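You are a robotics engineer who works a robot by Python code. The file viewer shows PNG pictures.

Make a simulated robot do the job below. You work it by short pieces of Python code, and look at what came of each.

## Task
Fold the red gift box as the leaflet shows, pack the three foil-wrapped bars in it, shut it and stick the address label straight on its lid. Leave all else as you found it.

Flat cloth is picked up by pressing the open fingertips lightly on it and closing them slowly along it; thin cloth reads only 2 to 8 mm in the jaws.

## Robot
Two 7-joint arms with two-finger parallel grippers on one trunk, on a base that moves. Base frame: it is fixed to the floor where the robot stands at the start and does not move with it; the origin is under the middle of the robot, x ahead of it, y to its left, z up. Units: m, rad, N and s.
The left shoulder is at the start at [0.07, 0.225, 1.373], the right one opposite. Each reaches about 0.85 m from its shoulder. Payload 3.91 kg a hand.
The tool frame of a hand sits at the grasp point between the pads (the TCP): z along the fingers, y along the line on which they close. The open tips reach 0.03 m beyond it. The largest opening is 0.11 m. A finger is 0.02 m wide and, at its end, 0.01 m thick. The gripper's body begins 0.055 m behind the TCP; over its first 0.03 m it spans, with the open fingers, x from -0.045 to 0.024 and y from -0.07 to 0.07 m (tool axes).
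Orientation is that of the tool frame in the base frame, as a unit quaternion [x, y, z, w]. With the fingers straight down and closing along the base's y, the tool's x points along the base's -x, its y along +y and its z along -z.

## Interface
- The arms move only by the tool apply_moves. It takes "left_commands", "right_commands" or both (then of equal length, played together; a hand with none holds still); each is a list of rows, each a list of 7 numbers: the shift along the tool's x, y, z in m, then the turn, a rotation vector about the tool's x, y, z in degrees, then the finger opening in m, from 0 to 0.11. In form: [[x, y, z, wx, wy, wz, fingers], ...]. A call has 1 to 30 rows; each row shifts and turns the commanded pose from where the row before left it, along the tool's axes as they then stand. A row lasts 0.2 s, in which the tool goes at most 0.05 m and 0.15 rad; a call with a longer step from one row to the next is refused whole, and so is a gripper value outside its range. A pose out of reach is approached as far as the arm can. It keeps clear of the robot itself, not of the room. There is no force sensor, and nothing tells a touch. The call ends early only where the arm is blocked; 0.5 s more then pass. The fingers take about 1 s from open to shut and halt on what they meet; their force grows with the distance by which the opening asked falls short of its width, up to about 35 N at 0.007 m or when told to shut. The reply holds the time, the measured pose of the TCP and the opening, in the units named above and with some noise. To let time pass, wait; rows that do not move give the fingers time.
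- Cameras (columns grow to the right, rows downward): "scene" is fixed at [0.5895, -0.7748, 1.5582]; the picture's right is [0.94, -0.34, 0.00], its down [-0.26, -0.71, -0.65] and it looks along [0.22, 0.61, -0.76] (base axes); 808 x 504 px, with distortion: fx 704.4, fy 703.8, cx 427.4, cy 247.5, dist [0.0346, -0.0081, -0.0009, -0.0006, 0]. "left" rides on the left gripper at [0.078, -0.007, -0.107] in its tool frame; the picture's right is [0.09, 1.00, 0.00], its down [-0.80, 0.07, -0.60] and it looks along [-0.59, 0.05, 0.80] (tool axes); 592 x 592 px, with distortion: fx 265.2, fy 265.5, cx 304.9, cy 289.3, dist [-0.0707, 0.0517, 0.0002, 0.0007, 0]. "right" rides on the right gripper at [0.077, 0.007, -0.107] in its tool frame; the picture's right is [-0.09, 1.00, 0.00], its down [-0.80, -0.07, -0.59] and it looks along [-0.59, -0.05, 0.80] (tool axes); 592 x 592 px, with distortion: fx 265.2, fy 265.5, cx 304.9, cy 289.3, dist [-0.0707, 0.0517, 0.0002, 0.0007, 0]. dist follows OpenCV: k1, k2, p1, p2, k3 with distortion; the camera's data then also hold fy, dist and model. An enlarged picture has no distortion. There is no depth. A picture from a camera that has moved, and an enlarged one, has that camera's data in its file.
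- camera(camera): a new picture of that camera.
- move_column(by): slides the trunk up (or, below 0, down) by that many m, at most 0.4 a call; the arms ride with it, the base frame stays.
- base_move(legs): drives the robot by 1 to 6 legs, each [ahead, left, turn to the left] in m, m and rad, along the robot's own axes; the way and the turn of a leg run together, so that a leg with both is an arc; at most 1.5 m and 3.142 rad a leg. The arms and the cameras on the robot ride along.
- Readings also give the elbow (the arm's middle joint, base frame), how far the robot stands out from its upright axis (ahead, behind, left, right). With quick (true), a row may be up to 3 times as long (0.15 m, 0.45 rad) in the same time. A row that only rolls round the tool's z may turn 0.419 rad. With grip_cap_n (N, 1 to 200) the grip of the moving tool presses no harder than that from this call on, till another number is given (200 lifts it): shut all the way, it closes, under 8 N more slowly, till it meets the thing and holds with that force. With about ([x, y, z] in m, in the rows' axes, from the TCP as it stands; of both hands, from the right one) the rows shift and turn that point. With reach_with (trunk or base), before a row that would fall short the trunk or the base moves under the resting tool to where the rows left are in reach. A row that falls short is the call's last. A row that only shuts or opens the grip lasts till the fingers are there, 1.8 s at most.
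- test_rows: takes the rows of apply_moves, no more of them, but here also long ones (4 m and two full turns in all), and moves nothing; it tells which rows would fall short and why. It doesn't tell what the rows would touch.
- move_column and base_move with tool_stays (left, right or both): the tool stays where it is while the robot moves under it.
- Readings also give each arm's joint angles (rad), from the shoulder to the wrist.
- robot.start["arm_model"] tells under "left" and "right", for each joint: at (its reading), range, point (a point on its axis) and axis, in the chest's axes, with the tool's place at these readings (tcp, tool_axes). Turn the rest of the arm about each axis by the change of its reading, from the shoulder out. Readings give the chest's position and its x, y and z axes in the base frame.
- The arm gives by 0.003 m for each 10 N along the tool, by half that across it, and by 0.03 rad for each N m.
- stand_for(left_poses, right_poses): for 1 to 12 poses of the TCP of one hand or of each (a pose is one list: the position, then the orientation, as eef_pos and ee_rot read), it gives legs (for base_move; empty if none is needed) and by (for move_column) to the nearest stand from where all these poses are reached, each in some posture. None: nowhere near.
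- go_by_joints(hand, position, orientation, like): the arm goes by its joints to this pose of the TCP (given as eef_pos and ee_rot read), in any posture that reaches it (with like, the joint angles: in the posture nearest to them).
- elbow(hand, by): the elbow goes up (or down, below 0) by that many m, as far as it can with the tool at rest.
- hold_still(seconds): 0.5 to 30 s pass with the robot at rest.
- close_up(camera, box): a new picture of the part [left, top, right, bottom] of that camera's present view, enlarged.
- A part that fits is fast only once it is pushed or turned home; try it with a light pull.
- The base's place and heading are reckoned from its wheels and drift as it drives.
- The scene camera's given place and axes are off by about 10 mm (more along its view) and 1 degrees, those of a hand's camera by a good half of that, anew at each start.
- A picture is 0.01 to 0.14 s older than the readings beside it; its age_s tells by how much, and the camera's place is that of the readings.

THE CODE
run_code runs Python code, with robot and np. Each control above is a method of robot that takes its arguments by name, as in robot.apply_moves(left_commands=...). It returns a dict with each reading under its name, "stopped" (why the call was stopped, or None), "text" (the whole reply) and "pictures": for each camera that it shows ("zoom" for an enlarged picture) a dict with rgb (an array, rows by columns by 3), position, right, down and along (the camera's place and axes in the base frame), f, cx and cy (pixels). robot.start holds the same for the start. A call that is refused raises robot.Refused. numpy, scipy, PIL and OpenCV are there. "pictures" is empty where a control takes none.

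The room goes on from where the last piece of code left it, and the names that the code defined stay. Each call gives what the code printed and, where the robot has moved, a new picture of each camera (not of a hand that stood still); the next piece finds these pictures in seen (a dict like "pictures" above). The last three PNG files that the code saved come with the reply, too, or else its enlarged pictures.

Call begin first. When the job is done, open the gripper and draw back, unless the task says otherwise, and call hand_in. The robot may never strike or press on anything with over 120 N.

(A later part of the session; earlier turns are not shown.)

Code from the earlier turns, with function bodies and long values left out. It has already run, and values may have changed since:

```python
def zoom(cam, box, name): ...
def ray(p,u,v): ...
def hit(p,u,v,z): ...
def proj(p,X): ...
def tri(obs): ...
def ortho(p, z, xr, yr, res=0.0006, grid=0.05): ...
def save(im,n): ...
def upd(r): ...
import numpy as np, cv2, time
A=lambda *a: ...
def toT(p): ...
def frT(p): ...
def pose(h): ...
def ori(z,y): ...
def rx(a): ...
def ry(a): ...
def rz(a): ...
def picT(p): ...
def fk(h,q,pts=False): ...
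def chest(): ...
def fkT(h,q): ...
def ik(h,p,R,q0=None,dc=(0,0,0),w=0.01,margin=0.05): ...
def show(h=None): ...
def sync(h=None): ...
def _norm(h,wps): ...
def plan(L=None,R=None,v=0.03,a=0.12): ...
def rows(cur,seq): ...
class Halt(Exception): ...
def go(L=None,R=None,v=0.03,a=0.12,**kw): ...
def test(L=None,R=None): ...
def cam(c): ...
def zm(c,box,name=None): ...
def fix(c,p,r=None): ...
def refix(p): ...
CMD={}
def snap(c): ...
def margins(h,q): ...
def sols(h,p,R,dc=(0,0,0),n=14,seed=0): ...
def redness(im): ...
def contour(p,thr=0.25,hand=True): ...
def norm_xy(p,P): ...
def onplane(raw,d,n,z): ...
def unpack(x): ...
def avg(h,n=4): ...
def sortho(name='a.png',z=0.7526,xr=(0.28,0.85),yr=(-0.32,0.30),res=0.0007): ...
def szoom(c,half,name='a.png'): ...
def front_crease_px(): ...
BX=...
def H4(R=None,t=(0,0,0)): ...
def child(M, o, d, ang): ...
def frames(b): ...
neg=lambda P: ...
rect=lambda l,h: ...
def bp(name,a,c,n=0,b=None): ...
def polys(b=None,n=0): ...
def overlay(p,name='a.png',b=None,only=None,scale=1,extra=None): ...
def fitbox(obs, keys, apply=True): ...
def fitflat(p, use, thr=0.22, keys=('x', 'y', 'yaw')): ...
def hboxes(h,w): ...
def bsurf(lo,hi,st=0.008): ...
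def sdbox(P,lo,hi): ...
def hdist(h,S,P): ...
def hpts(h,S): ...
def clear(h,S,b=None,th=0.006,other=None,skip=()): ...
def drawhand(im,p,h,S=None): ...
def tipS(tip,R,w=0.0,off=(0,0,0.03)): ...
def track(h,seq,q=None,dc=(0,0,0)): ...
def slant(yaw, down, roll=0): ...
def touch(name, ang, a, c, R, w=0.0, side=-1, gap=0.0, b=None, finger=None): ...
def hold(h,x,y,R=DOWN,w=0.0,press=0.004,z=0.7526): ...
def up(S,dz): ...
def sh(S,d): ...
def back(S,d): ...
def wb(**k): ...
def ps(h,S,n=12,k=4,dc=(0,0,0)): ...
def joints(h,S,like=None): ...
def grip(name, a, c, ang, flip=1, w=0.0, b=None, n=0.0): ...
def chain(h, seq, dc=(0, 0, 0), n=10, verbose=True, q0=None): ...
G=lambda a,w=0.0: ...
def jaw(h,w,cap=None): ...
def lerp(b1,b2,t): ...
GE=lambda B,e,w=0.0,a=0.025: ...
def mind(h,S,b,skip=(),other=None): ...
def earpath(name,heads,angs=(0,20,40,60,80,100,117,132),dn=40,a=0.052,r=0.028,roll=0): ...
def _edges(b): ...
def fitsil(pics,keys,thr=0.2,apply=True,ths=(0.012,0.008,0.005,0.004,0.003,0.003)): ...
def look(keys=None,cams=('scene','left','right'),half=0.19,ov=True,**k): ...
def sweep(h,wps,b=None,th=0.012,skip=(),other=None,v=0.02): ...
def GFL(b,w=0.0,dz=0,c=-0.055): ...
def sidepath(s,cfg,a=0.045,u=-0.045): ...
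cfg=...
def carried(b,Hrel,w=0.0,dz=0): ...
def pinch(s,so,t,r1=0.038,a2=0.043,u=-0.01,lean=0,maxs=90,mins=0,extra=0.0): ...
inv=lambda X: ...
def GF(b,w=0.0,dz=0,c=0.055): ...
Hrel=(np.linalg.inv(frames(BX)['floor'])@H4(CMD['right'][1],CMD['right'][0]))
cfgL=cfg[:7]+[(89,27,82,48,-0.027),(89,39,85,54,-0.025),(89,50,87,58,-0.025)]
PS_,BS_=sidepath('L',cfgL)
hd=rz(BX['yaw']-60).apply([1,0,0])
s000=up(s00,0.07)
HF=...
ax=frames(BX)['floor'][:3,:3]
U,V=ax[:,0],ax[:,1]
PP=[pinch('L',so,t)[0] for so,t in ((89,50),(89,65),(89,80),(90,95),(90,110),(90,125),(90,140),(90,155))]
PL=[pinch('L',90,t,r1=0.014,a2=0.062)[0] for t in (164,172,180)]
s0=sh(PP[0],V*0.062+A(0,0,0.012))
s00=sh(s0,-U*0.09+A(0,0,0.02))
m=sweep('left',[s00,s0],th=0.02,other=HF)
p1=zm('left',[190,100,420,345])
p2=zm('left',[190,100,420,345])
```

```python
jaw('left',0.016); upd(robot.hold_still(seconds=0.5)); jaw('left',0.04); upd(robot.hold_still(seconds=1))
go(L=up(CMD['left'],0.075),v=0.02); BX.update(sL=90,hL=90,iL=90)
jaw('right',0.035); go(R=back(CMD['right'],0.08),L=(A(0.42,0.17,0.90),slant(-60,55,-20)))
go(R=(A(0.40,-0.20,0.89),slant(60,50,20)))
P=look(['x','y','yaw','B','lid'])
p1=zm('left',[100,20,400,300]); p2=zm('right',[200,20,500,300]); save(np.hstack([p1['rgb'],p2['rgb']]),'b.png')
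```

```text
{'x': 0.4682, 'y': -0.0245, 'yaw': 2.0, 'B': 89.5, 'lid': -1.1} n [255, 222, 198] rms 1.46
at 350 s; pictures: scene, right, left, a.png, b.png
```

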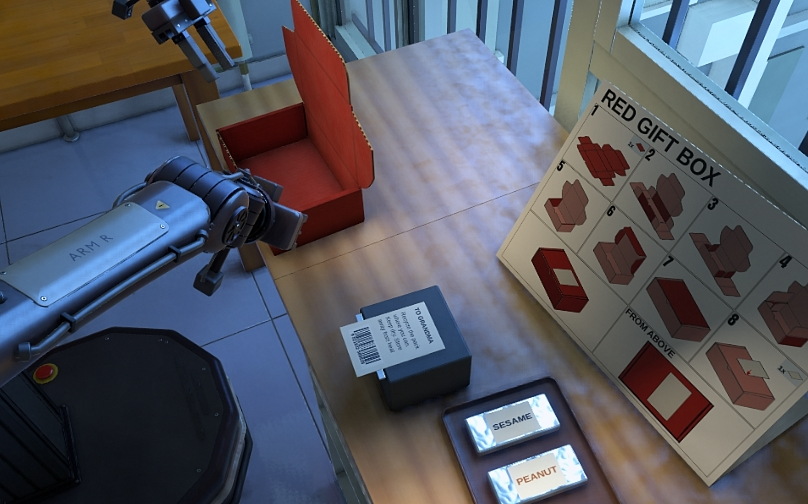

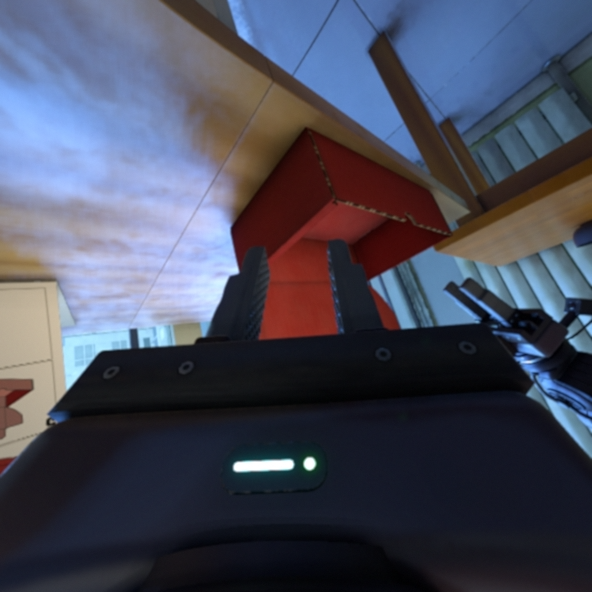

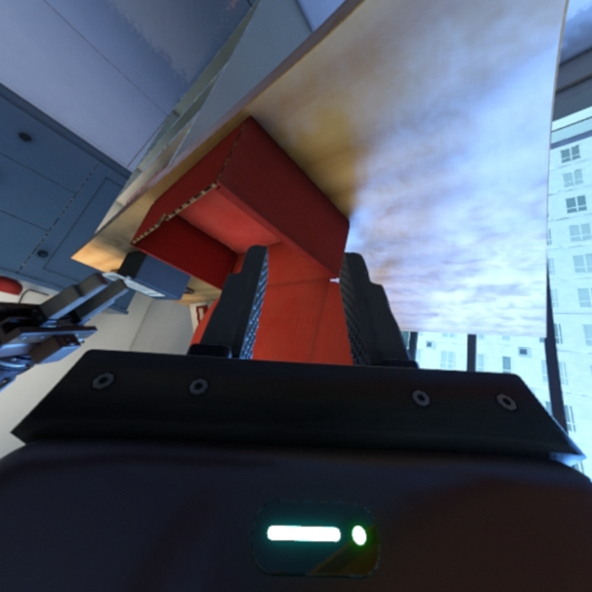

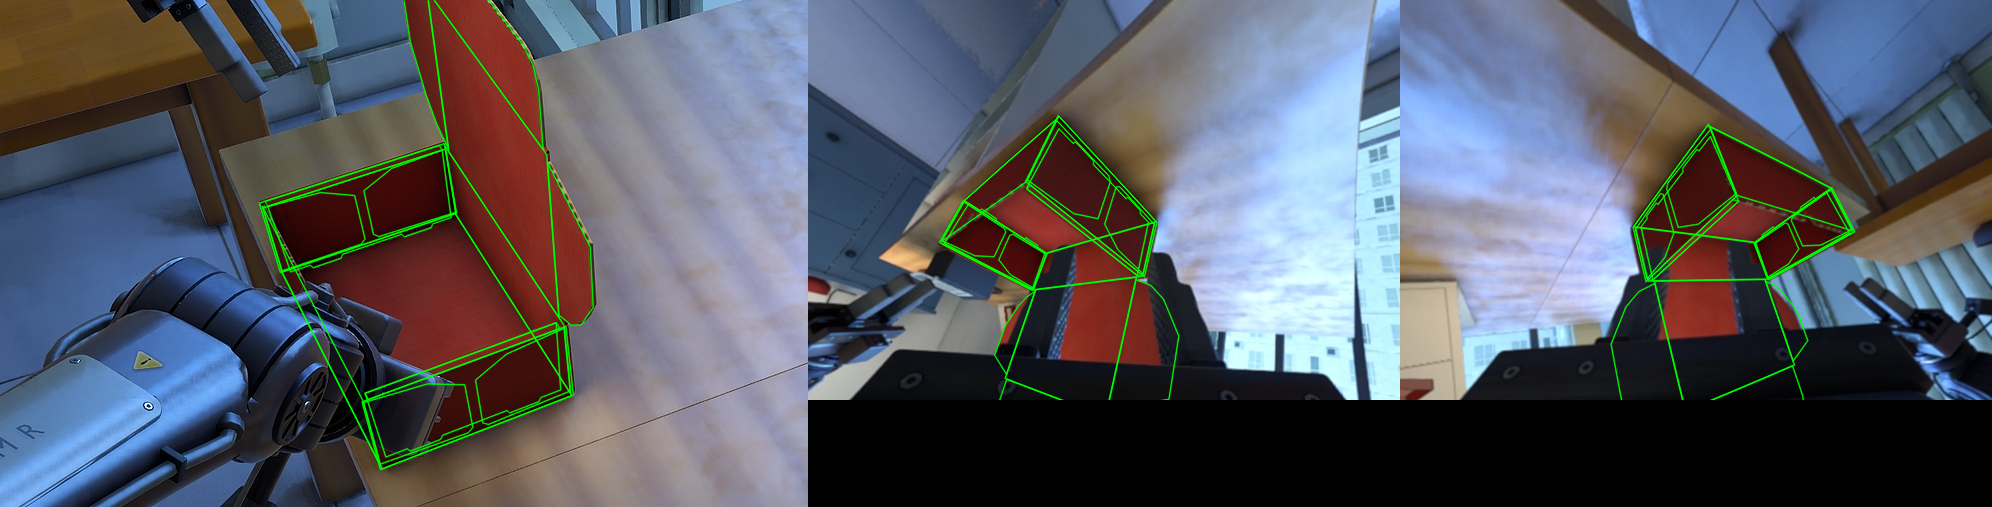

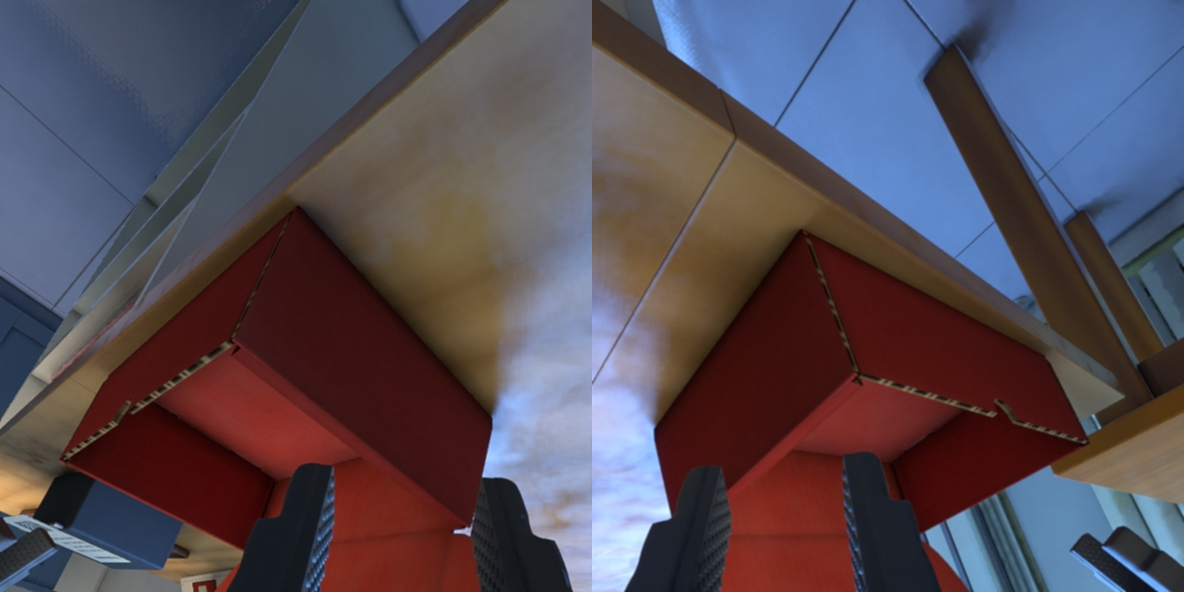

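```python
BX.update(B=90,lid=-1)
def GW(s,e,w=0.0,tilt=52,a=0.03,r=0.085,flip=1,b=None):
    g=1 if s=='L' else -1; bb=dict(b or BX); bb['w'+s]=e
    S=grip('w'+s,a,-g*r,g*tilt,g*flip,w,b=bb); return S,bb
for flip in (1,-1):
    seq=[GW('L',e,flip=flip) for e in (0,25,50,75,100,127)]
    print(flip,seq[0][0][1].as_matrix()[:,0],[clear('left',S,b,th=0.015,skip=('wL',),other=GF(BX)) for S,b in seq])
    for dz in (0.0,0.1,0.2):
        Q=chain('left',[S for S,b in seq],(0,0,dz),n=6)
        if Q: print('   j2',np.round([q[1] for q in Q],2))
```

```text
1 [ 0.0383 -0.7872  0.6156] [[], [], [], [], [], ['tipP-lid 11', 'body-tuck 7']]
bad 0.0 margin 0.10 [ 1.09  0.74 -1.01  1.42 -1.37  0.18 -2.53] [ 1.96 -0.1  -2.19  1.64 -1.37 -0.1   0.79]
   j2 [ 0.74  0.89  0.89  0.7   0.32 -0.1 ]
bad 0.0 margin 0.23 [ 0.98  0.69 -1.12  1.27 -1.19  0.16 -2.69] [ 0.54  0.23 -0.98  1.62 -0.42 -1.78 -1.19]
   j2 [0.69 0.85 0.86 0.71 0.47 0.23]
bad 0.0 margin 0.28 [ 1.03  0.59 -1.5   1.04 -0.89  0.36 -2.72] [ 0.58  0.24 -1.27  1.38  0.09 -1.54 -1.41]
   j2 [0.59 0.78 0.81 0.7  0.5  0.24]
-1 [-0.0383  0.7872 -0.6156] [[], [], [], [], [], ['tipM-lid 11', 'body-tuck 7']]
bad 0.014 margin 0.10 [ 1.09  0.74 -1.01  1.42 -1.37  0.18  0.61] [ 0.61  0.27 -0.98  1.83 -0.01 -1.91  1.53]
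   j2 [0.74 0.89 0.89 0.7  0.08 0.27]
bad 0.0 margin 0.23 [ 1.01  0.7  -1.17  1.28 -1.17  0.19  0.47] [ 0.53  0.23 -0.97  1.62 -0.44 -1.78  1.97]
   j2 [0.7  0.86 0.88 0.73 0.47 0.23]
bad 0.0 margin 0.47 [ 1.02  0.59 -1.47  1.03 -0.9   0.35  0.41] [ 0.58  0.24 -1.28  1.38  0.11 -1.54  1.72]
   j2 [0.59 0.78 0.81 0.7  0.5  0.24]
at 350 s; pictures: none, as the robot has not moved
```

```python
def column(by):
    upd(robot.move_column(by=by))
    for h in CMD: CMD[h][0]=CMD[h][0]+A(0,0,by)
    show(); print(chest()[0])
column(0.15)
G0=GF(BX,0.035); sweep('right',[back(G0,0.09),G0],th=0.015)
go(R=back(G0,0.09)); go(R=G0,v=0.015); print(jaw('right',0.0)); HF=CMD['right']
WL=lambda e,w=0.0: GW('L',e,w,tilt=47,flip=-1)[0]
sweep('left',[back(WL(0,0.04),0.07),WL(0,0.04)],th=0.015)
go(L=back(WL(0,0.04),0.07)); 
P=look(['x','y','yaw','lid'],cams=('scene','left'))
test(L=[WL(e) for e in (0,25,50,75,100,127)])
```

```text
left p=[0.4214 0.1716 1.0489] z=[ 0.285 -0.497 -0.819] y=[ 0.675  0.711 -0.197] w=0.0402 q=[ 1.55  1.32 -1.89  2.2  -0.7  -0.06  1.65] el=[0.16 0.51 1.35] err(mm)=[ 1.4  1.6 -1.1] rot=[ 0.   0.1 -0.1]
right p=[ 0.4005 -0.2009  1.04  ] z=[ 0.322  0.552 -0.769] y=[-0.683  0.698  0.216] w=0.0345 q=[ 1.51  1.5  -1.95  2.24 -0.57  0.    1.47] el=[ 0.11 -0.53  1.35] err(mm)=[ 0.5 -0.9  0. ] rot=[-0.3 -0.   0. ]
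[ 0.0045 -0.0001  1.3544]
sweep right 14 []
0.0026
sweep left 11 []
{'x': 0.4683, 'y': -0.024, 'yaw': 1.8, 'lid': -1.8} n [198, 312] rms 1.06
every row is in reach
at 361 s; pictures: scene, right, left, a.png
```

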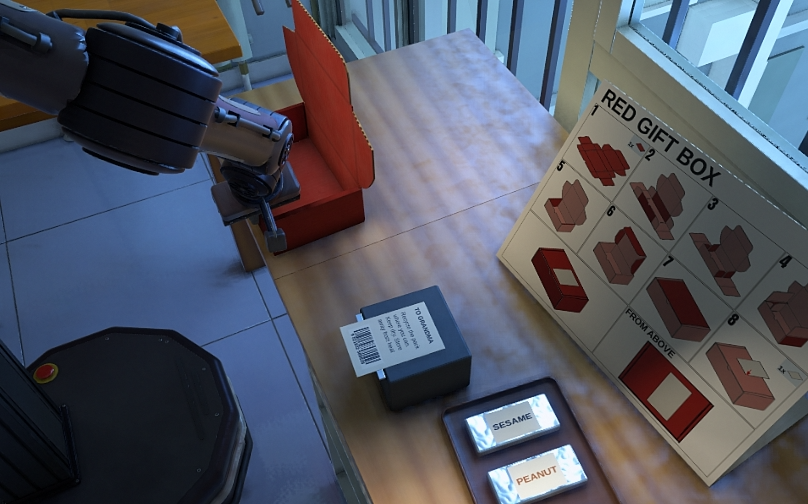

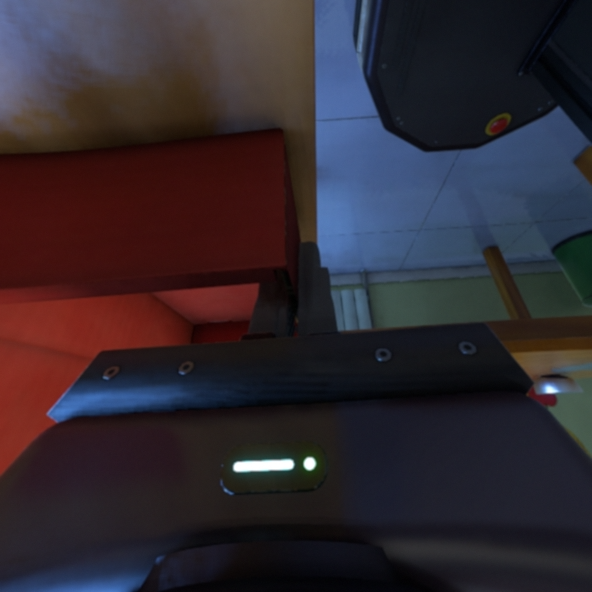

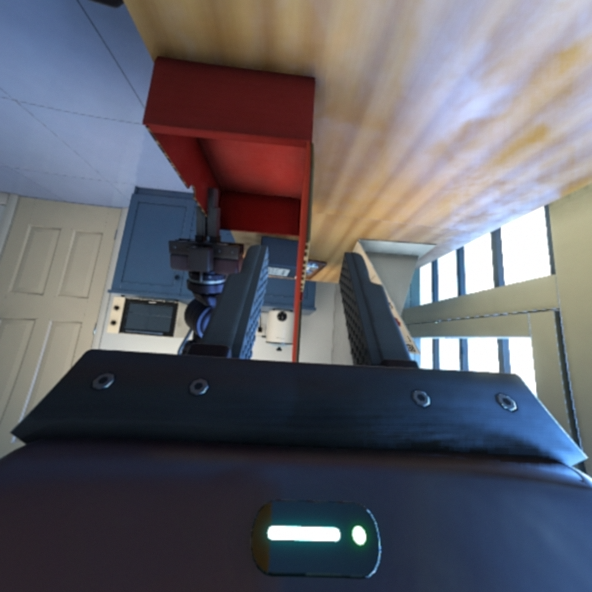

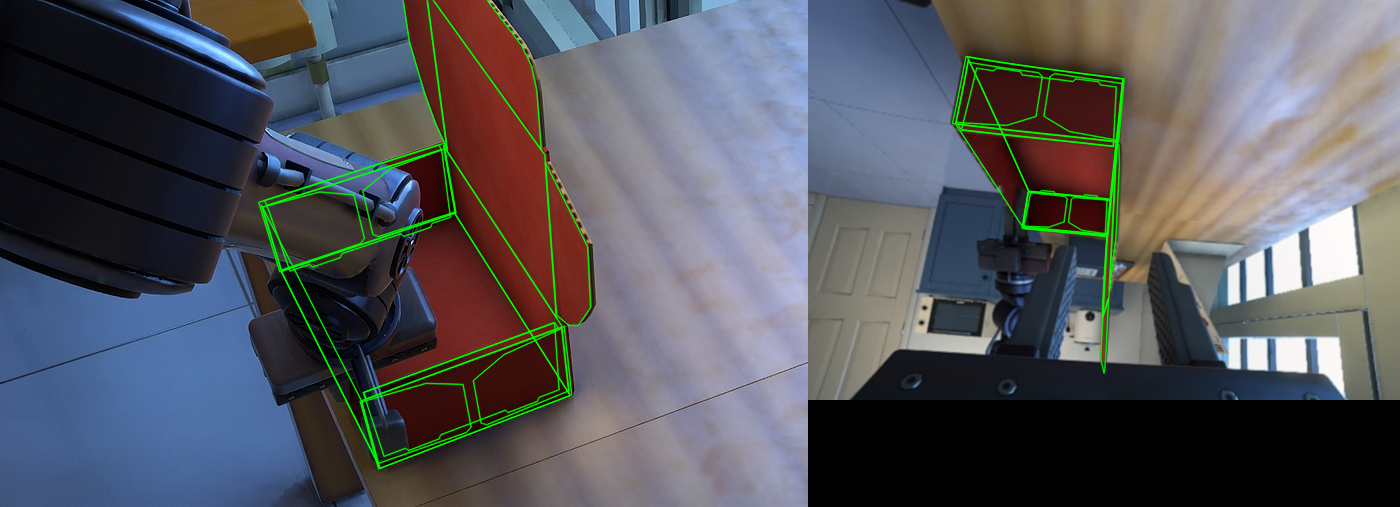

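```python
go(L=WL(0,0.04),v=0.02); print(jaw('left',0.0))
go(L=[WL(e) for e in (15,30,45,60,75,90,102,114,125)],v=0.01,a=0.09); show()
go(L=[WL(e) for e in (112,98,84)],v=0.01,a=0.09)
jaw('left',0.035); upd(robot.hold_still(seconds=1))
BX['wL']=83
go(L=back(WL(84,0.035),0.06))
P=look(['wL','lid'],cams=('scene','left')); p=zm('left',[200,60,420,345],'b.png')
```

```text
0.0022
left p=[0.5031 0.053  0.9308] z=[ 0.528  0.411 -0.743] y=[-0.601  0.799  0.015] w=0.0020 q=[ 0.63  0.29 -1.22  1.54 -0.39 -1.67  2.11] el=[0.25 0.29 1.12] err(mm)=[1.3 0.3 0.3] rot=[ 0.2 -0.5  0.2]
right p=[ 0.3965 -0.0966  0.8072] z=[-0.009  0.457 -0.889] y=[-0.999 -0.031 -0.006] w=0.0026 q=[ 1.18  0.64 -2.14  1.54 -0.4   0.04  0.79] el=[ 0.3  -0.39  1.25] err(mm)=[-0.3 -0.9  1.2] rot=[ 0.2 -0.3 -0.2]
{'wL': 84.3, 'lid': -2.4} n [208, 110] rms 1.15
at 375 s; pictures: scene, left, a.png, b.png
```

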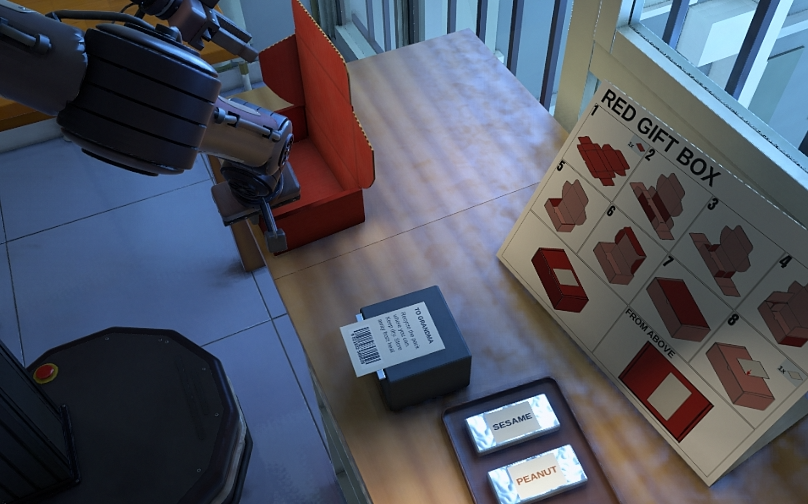

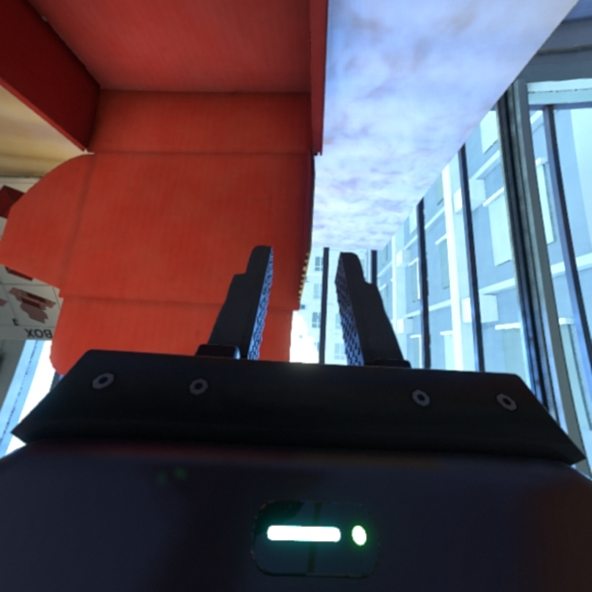

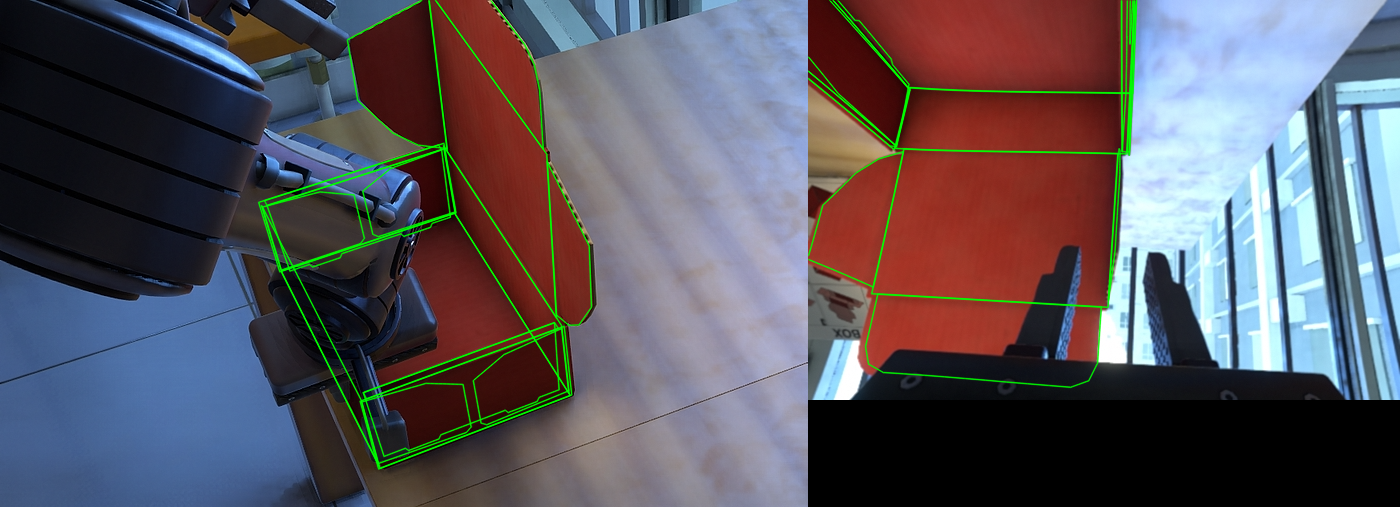

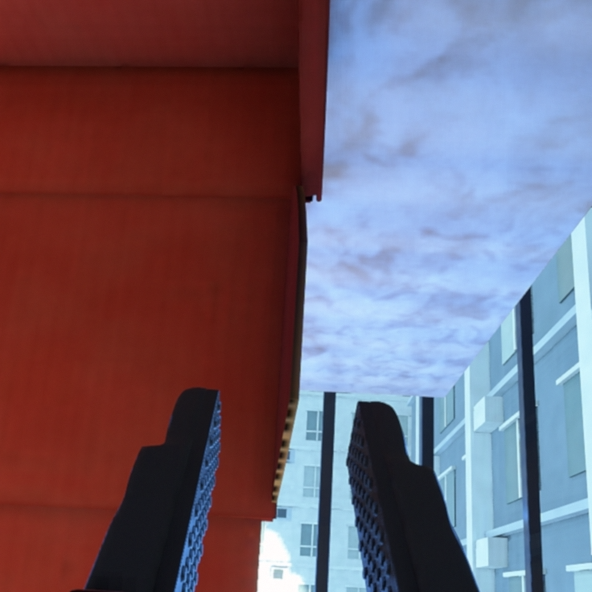

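```python
jaw('right',0.035); go(R=[back(CMD['right'],0.09),(A(0.44,-0.24,0.95),slant(70,50,0),0.04)])
G0=GFL(BX,0.035); sweep('left',[back(G0,0.09),G0],th=0.015,other=CMD['right'])
go(L=back(G0,0.09)); go(L=G0,v=0.015); print(jaw('left',0.0)); HF=CMD['left']
WR=lambda e,w=0.0: GW('R',e,w,tilt=47,flip=-1)[0]
print(WR(0)[1].as_matrix()[:,0]); m=sweep('right',[back(WR(0,0.04),0.07),WR(0,0.04)],th=0.015)
print([clear('right',WR(e),wb(wR=e),th=0.015,skip=('wR',),other=HF) for e in (0,60,100,125)])
go(R=back(WR(0,0.04),0.07)); 
P=look(['x','y','yaw','lid'],cams=('scene','right'),ov=False)
test(R=[WR(e) for e in (0,25,50,75,100,127)])
```

```text
sweep left 15 [(12.0, 'tipP-wL', 1)]
0.0028
[-0.0055 -0.7319 -0.6814]
sweep right 11 []
[[], [], [], ['tipP-lid 12']]
{'x': 0.4705, 'y': -0.0251, 'yaw': 2.2, 'lid': -2.5} n [244, 214] rms 0.88
every row is in reach
at 387 s; pictures: scene, right, left, 465_zoom.png
```

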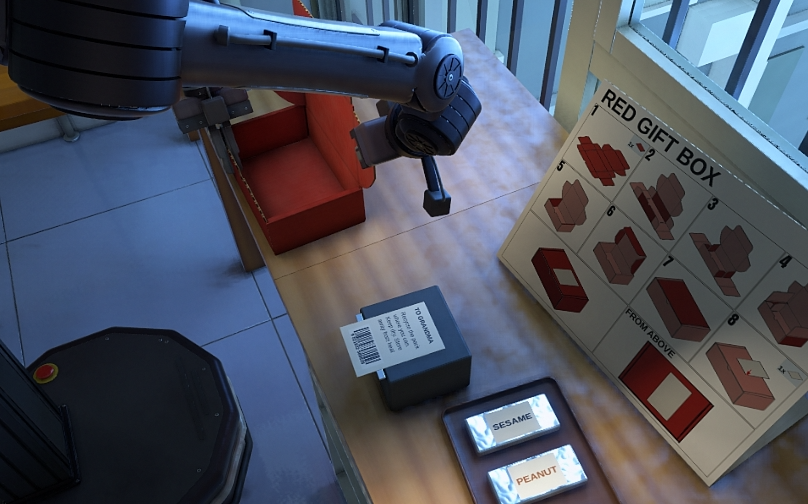

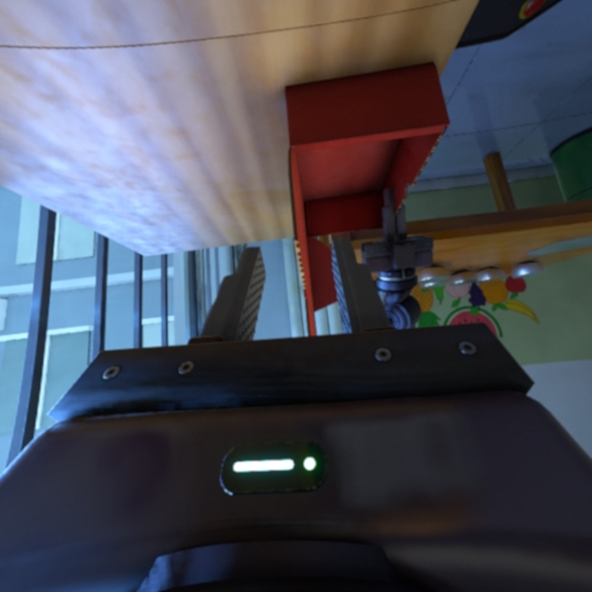

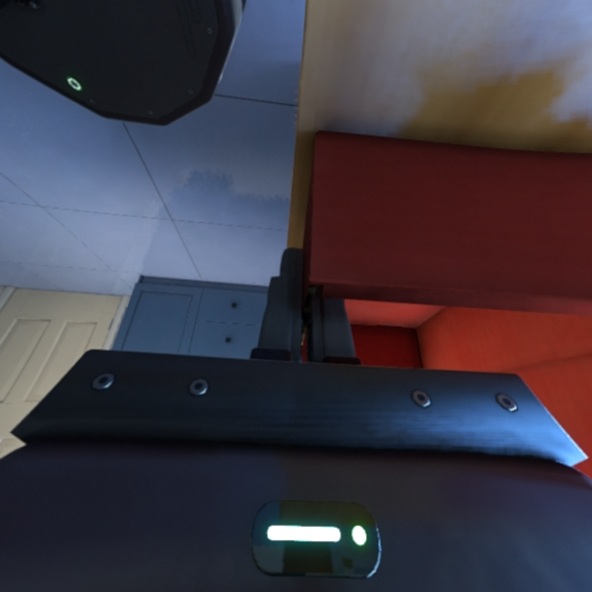

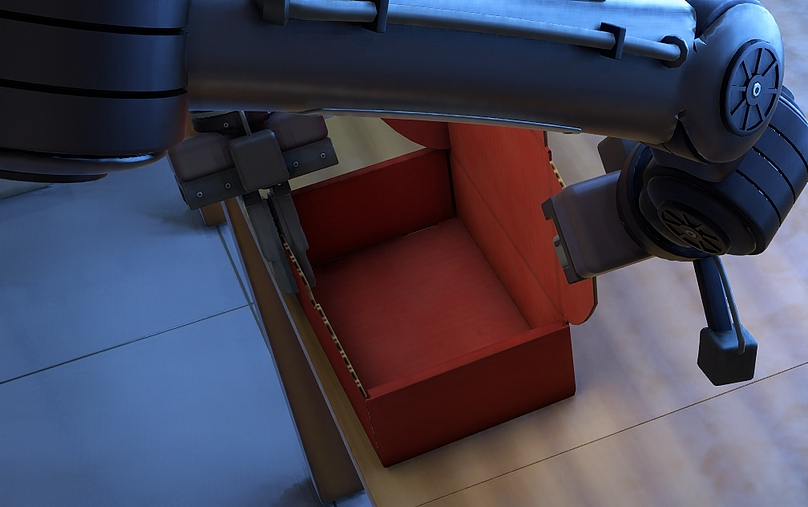

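```python
go(R=WR(0,0.04),v=0.02); print(jaw('right',0.0))
go(R=[WR(e) for e in (15,30,45,60,75,90,102,114,125)],v=0.01,a=0.09); show()
go(R=[WR(e) for e in (112,98,84)],v=0.01,a=0.09)
jaw('right',0.035); upd(robot.hold_still(seconds=1))
BX['wR']=84
go(R=back(WR(84,0.035),0.06))
P=look(['x','y','yaw','wR','wL','lid'],cams=('scene','right'))
def GT(t,w=0.0,tilt=-40,flip=-1,c=-0.04,a=0.025,b=None):
    bb=dict(b or BX); bb['tuck']=t; return grip('tuck',a,c,tilt,flip,w,b=bb),bb
for tilt in (35,50):
  for flip in (1,-1):
    seq=[GT(t,tilt=tilt,flip=flip) for t in (0,30,60,90)]
    print(tilt,flip,seq[0][0][1].as_matrix()[:,2],seq[0][0][1].as_matrix()[:,0],[clear('right',S,b,th=0.012,skip=('tuck',),other=HF) for S,b in seq])
    Q=chain('right',[S for S,b in seq],n=6)
```

```text
0.002
left p=[0.3947 0.044  0.8078] z=[ 0.013 -0.452 -0.892] y=[1.    0.024 0.002] w=0.0028 q=[ 1.08  0.56 -1.99  1.52 -0.48 -0.08  0.84] el=[0.3  0.37 1.22] err(mm)=[2.3 1.7 1.8] rot=[ 0.1 -0.1 -0.4]
right p=[ 0.5108 -0.0979  0.9319] z=[ 0.538 -0.369 -0.758] y=[ 0.54   0.841 -0.026] w=0.0020 q=[ 0.6   0.41 -1.11  1.62 -0.68 -1.58  2.24] el=[ 0.24 -0.33  1.12] err(mm)=[0.2 1.3 1. ] rot=[0.1 0.3 0.1]
{'x': 0.4703, 'y': -0.0263, 'yaw': 2.3, 'wR': 82.0, 'wL': 84.2, 'lid': -5.1} n [236, 142] rms 0.94
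35 1 [-0.0959  0.5702 -0.8159] [-0.018  -0.8205 -0.5713] [[], [], [], []]
bad 0.0 margin 0.25 [ 1.65  0.49 -2.16  1.28 -0.59  0.67  1.02] [ 1.05  0.68 -2.31  1.57  1.08 -0.18 -0.33]
35 -1 [-0.0959  0.5702 -0.8159] [0.018  0.8205 0.5713] [[], [], [], []]
bad 0.072 margin 0.10 [ 1.18  0.48 -1.23  1.06 -1.32  0.21 -2.66] [ 1.02  0.49 -2.47  1.11  1.28 -0.03 -2.9 ]
50 1 [-0.088   0.7631 -0.6402] [-0.0422 -0.645  -0.763 ] [[], [], [], ['body-wR 4']]
bad 0.0 margin 0.46 [ 1.22  0.59 -1.48  1.1  -1.01  0.61  0.54] [ 0.6   0.86 -1.51  1.53  0.47  0.39 -0.55]
50 -1 [-0.088   0.7631 -0.6402] [0.0422 0.645  0.763 ] [[], [], [], ['body-wR 4']]
bad 0.044 margin 0.10 [ 1.2   0.59 -1.43  1.09 -1.04  0.59 -2.62] [ 1.04  0.51 -2.47  1.04  1.28  0.21 -2.9 ]
at 401 s; pictures: scene, right, a.png
```

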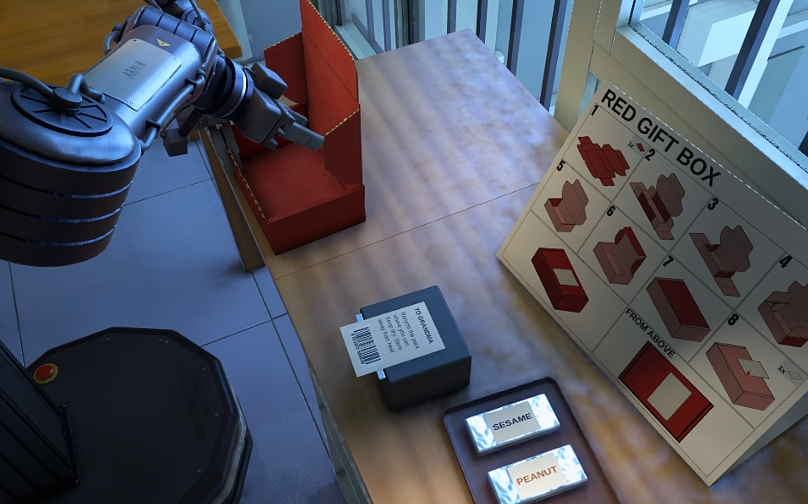

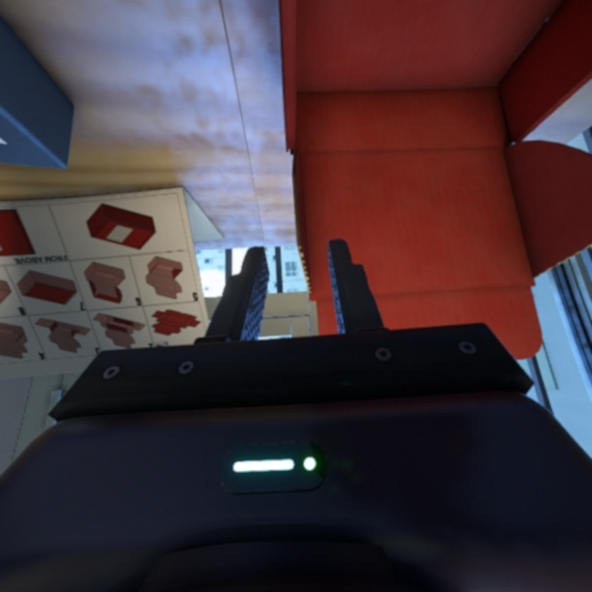

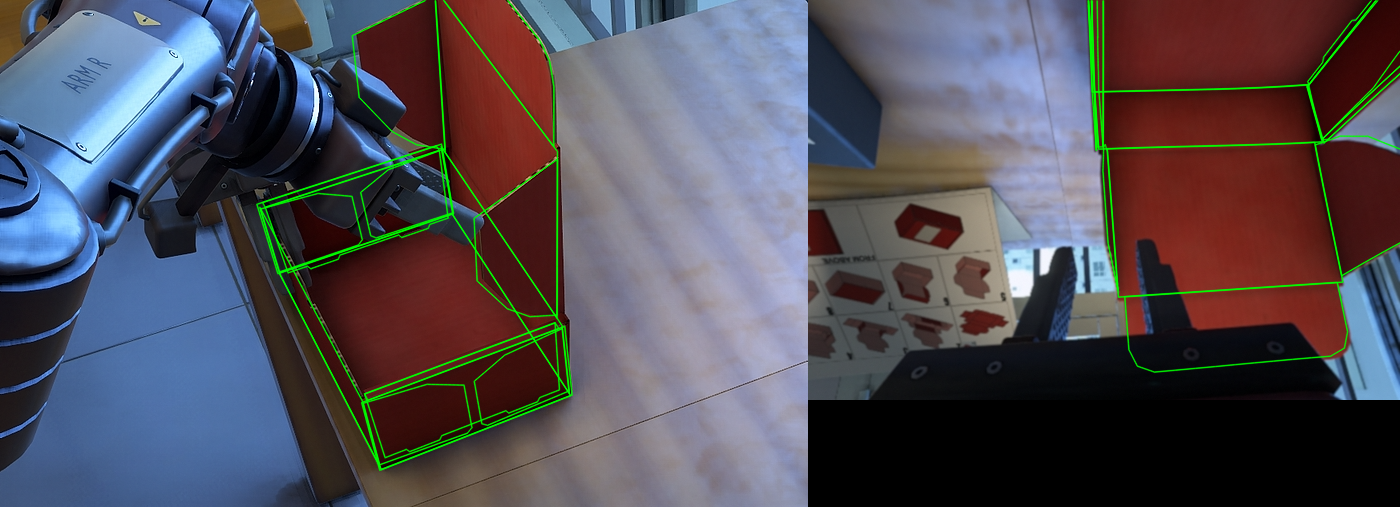

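```python
T_=lambda t,w=0.0: GT(t,w,tilt=40,flip=1,c=-0.035)[0]
print([clear('right',T_(t),wb(tuck=t),th=0.012,skip=('tuck',),other=HF) for t in (0,60,92)])
pre=back(T_(0,0.04),0.075); mid=(A(0.45,-0.22,1.03),slant(45,50,0),0.04)
m=sweep('right',[mid,pre,T_(0,0.04)],th=0.015)
go(R=[mid,pre]); 
P=look(['lid','tuck'],cams=('scene','right'))
go(R=T_(0,0.04),v=0.02); print(jaw('right',0.0))
t0=BX['tuck']
go(R=[T_(t) for t in (15,30,45,60,72,83,92)],v=0.01,a=0.09); show()
p=zm('scene',[200,0,440,260],'b.png')
go(R=[T_(t) for t in (80,68,57)],v=0.01,a=0.09)
jaw('right',0.035); upd(robot.hold_still(seconds=1)); BX['tuck']=56
go(R=back(T_(57,0.035),0.08))
P=look(['lid','tuck'],cams=('scene','right'))
```

```text
[[], [], ['body-wR 11']]
sweep right 17 []
{'lid': -6.6, 'tuck': 6.0} n [300, 174] rms 1.36
0.0024
left p=[0.3937 0.0431 0.8072] z=[ 0.016 -0.451 -0.893] y=[0.999 0.033 0.002] w=0.0028 q=[ 1.08  0.56 -1.98  1.52 -0.48 -0.09  0.85] el=[0.3  0.37 1.22] err(mm)=[1.3 0.8 1.2] rot=[ 0.2 -0.1  0.1]
right p=[ 0.5144 -0.0807  0.9698] z=[ 0.744  0.665 -0.061] y=[-0.079 -0.003 -0.997] w=0.0024 q=[ 0.84  0.8  -1.95  1.59  0.85  0.05 -0.45] el=[ 0.23 -0.43  1.2 ] err(mm)=[-0.6 -1.8  1.6] rot=[-0.  -0.1 -0.6]
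{'lid': -6.5, 'tuck': 55.9} n [282, 135] rms 1.07
at 417 s; pictures: scene, right, b.png, a.png
```

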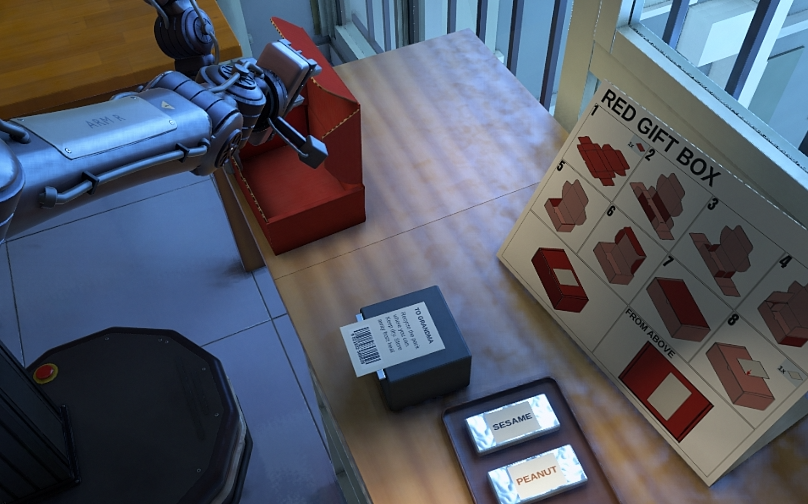

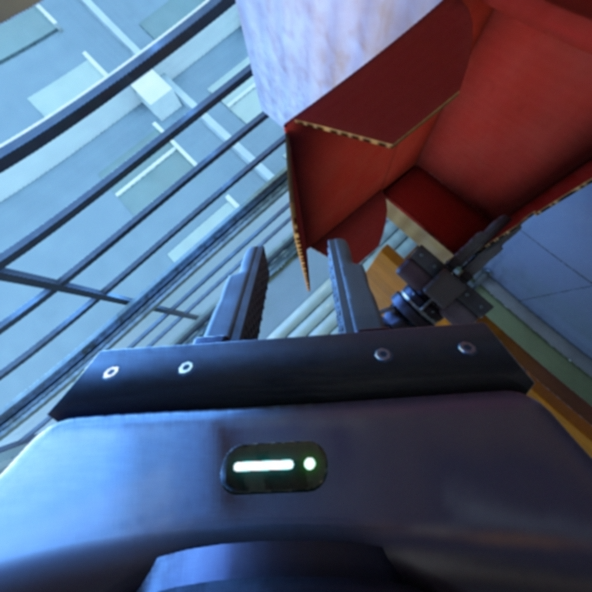

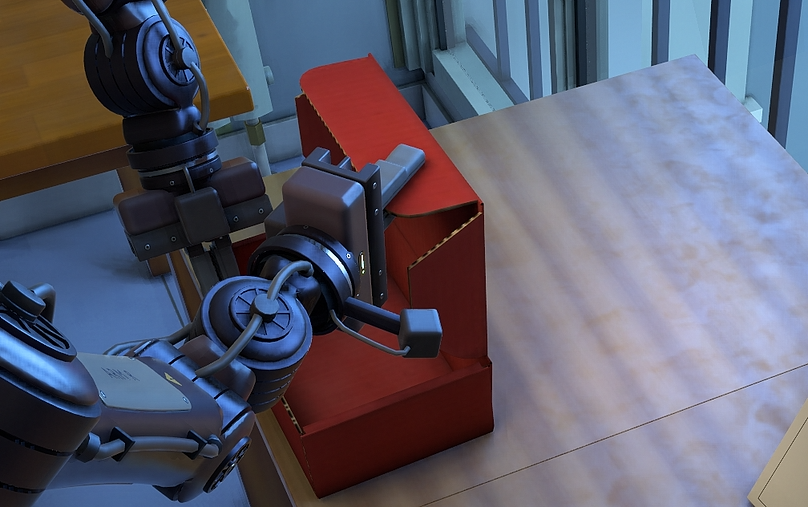

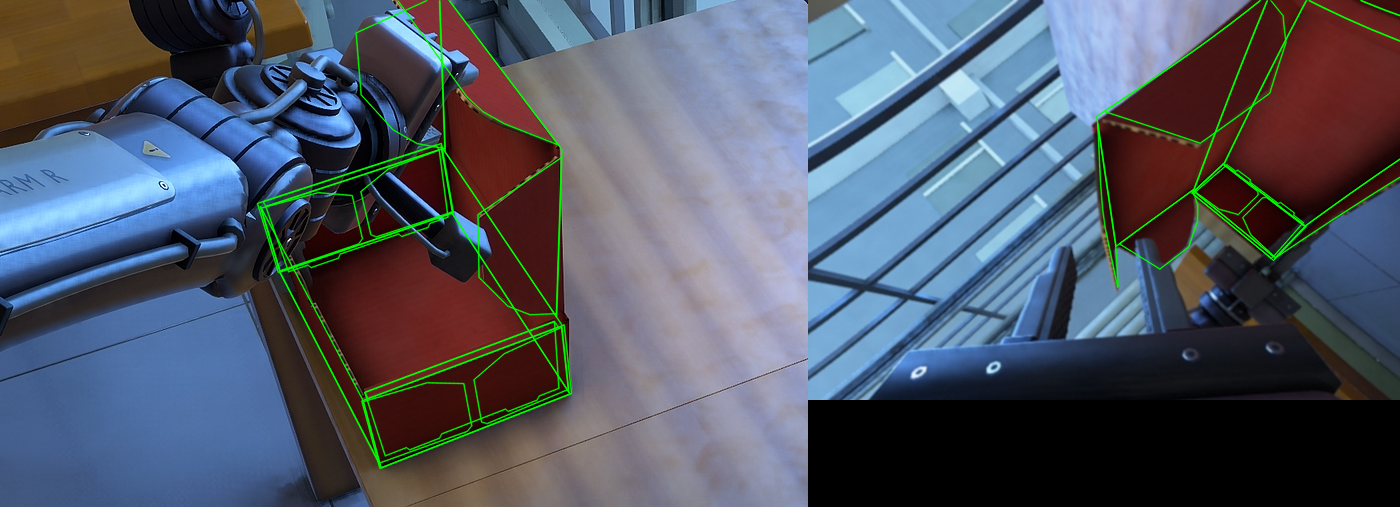

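```python
jaw('left',0.035); go(L=[back(CMD['left'],0.09),(A(0.38,0.24,0.95),slant(-50,50,-10),0.04)])
go(R=[(A(0.42,-0.26,1.03),slant(25,45,0),0.08),(A(0.45,-0.45,0.98),slant(-5,60,0),0.11)]); show('right')
RA=cam('right')
go(R=(A(0.50,-0.56,0.93),slant(-5,60,0),0.11)); show('right')
RB=cam('right'); ZB=zm('right',[130,60,480,340],'a.png'); ZB2=zm('scene',[430,360,640,504],'b.png')
```

```text
right p=[ 0.4485 -0.4529  0.9792] z=[ 0.499 -0.038 -0.866] y=[0.088 0.996 0.007] w=0.1099 q=[ 1.1   1.61 -1.64  1.89 -0.54 -0.29  1.79] el=[ 0.08 -0.53  1.35] err(mm)=[-1.5 -2.9 -0.8] rot=[ 0.4 -0.1 -0. ]
right p=[ 0.4991 -0.5609  0.9309] z=[ 0.5   -0.039 -0.865] y=[0.086 0.996 0.005] w=0.1099 q=[ 1.04  1.41 -1.63  1.37 -0.45  0.    1.64] el=[ 0.13 -0.52  1.32] err(mm)=[-0.9 -0.9  0.9] rot=[ 0.3 -0.2  0.1]
at 427 s; pictures: scene, right, left, a.png, b.png
```

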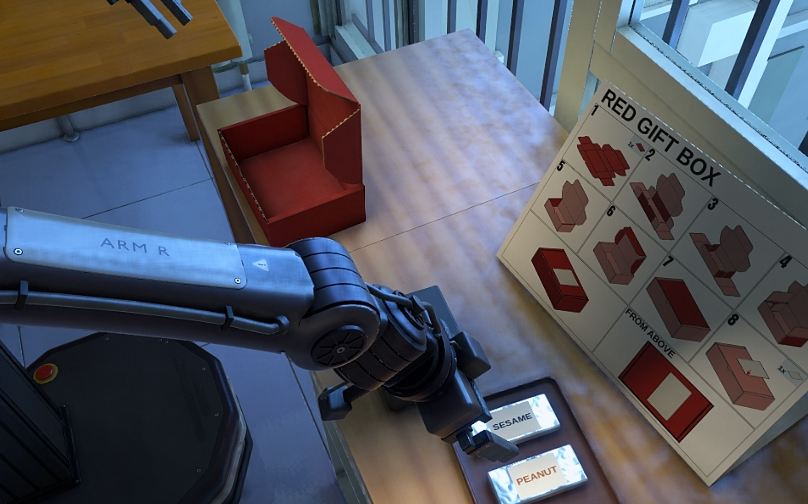

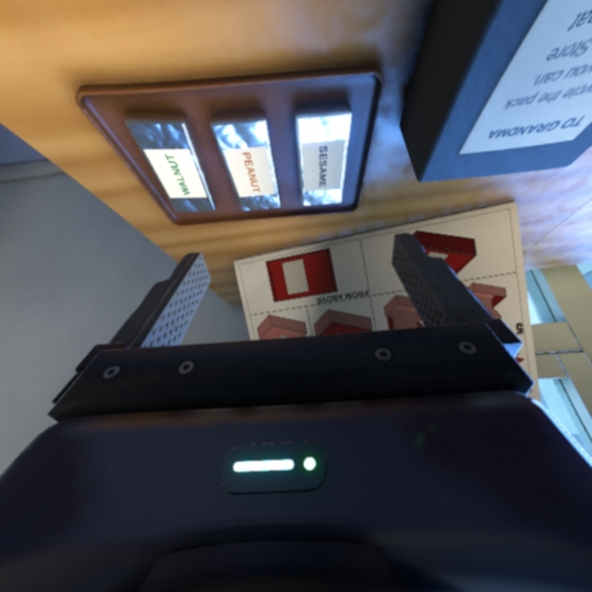

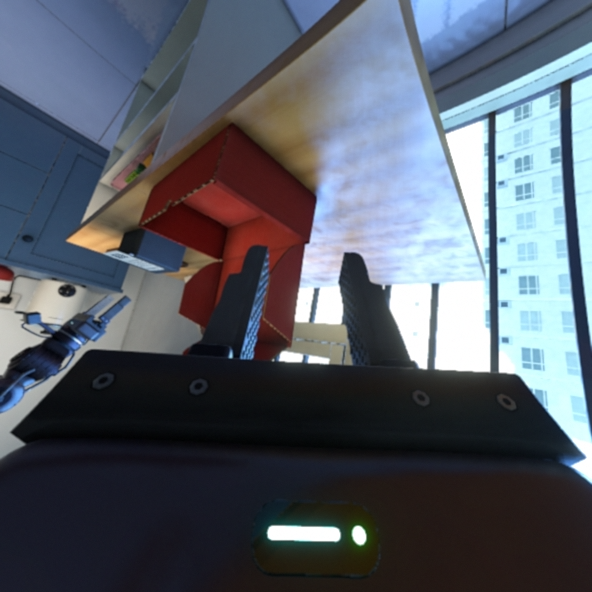

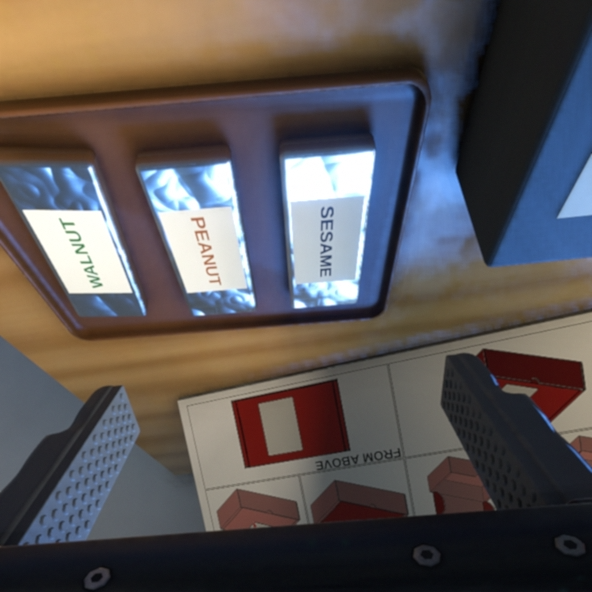

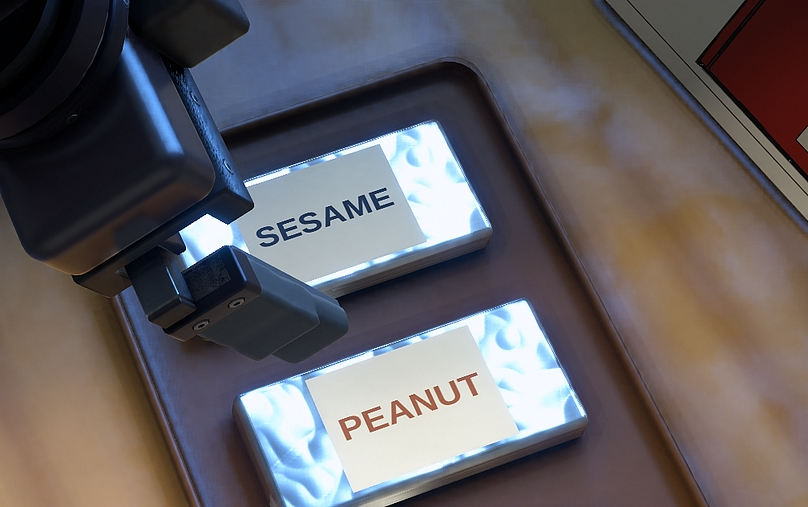

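```python
for a,b in (((380,145),(357,279)),((427,243),(296,284)),((467,326),(247,288)),((518,437),(183,293)),((305,379),(232,208)),((353,492),(157,212))):
    print(tri([(ZB2,*a),(ZB,*b)]))
z=0.772
save(np.hstack([ortho(ZB,z,(0.48,0.70),(-0.78,-0.46),res=0.0005,grid=0.02),ortho(ZB2,z,(0.48,0.70),(-0.68,-0.46),res=0.0005,grid=0.02)]),'a.png')
ZL=zm('right',[240,230,370,330],'b.png')
```

```text
(array([ 0.6078, -0.5259,  0.7702]), [np.float64(0.0015052361350688572), np.float64(0.001505236135068736)])
(array([ 0.6018, -0.5658,  0.7719]), [np.float64(0.0018762699418214876), np.float64(0.001876269941821615)])
(array([ 0.5971, -0.5977,  0.7731]), [np.float64(0.0021068041783693296), np.float64(0.002106804178369244)])
(array([ 0.5898, -0.6383,  0.7761]), [np.float64(0.002663038879695025), np.float64(0.002663038879694977)])
(array([ 0.5383, -0.5902,  0.7749]), [np.float64(0.002210447540965441), np.float64(0.0022104475409651927)])
(array([ 0.5327, -0.6294,  0.775 ]), [np.float64(0.0025423347416916953), np.float64(0.002542334741691906)])
at 427 s; pictures: a.png, b.png
```

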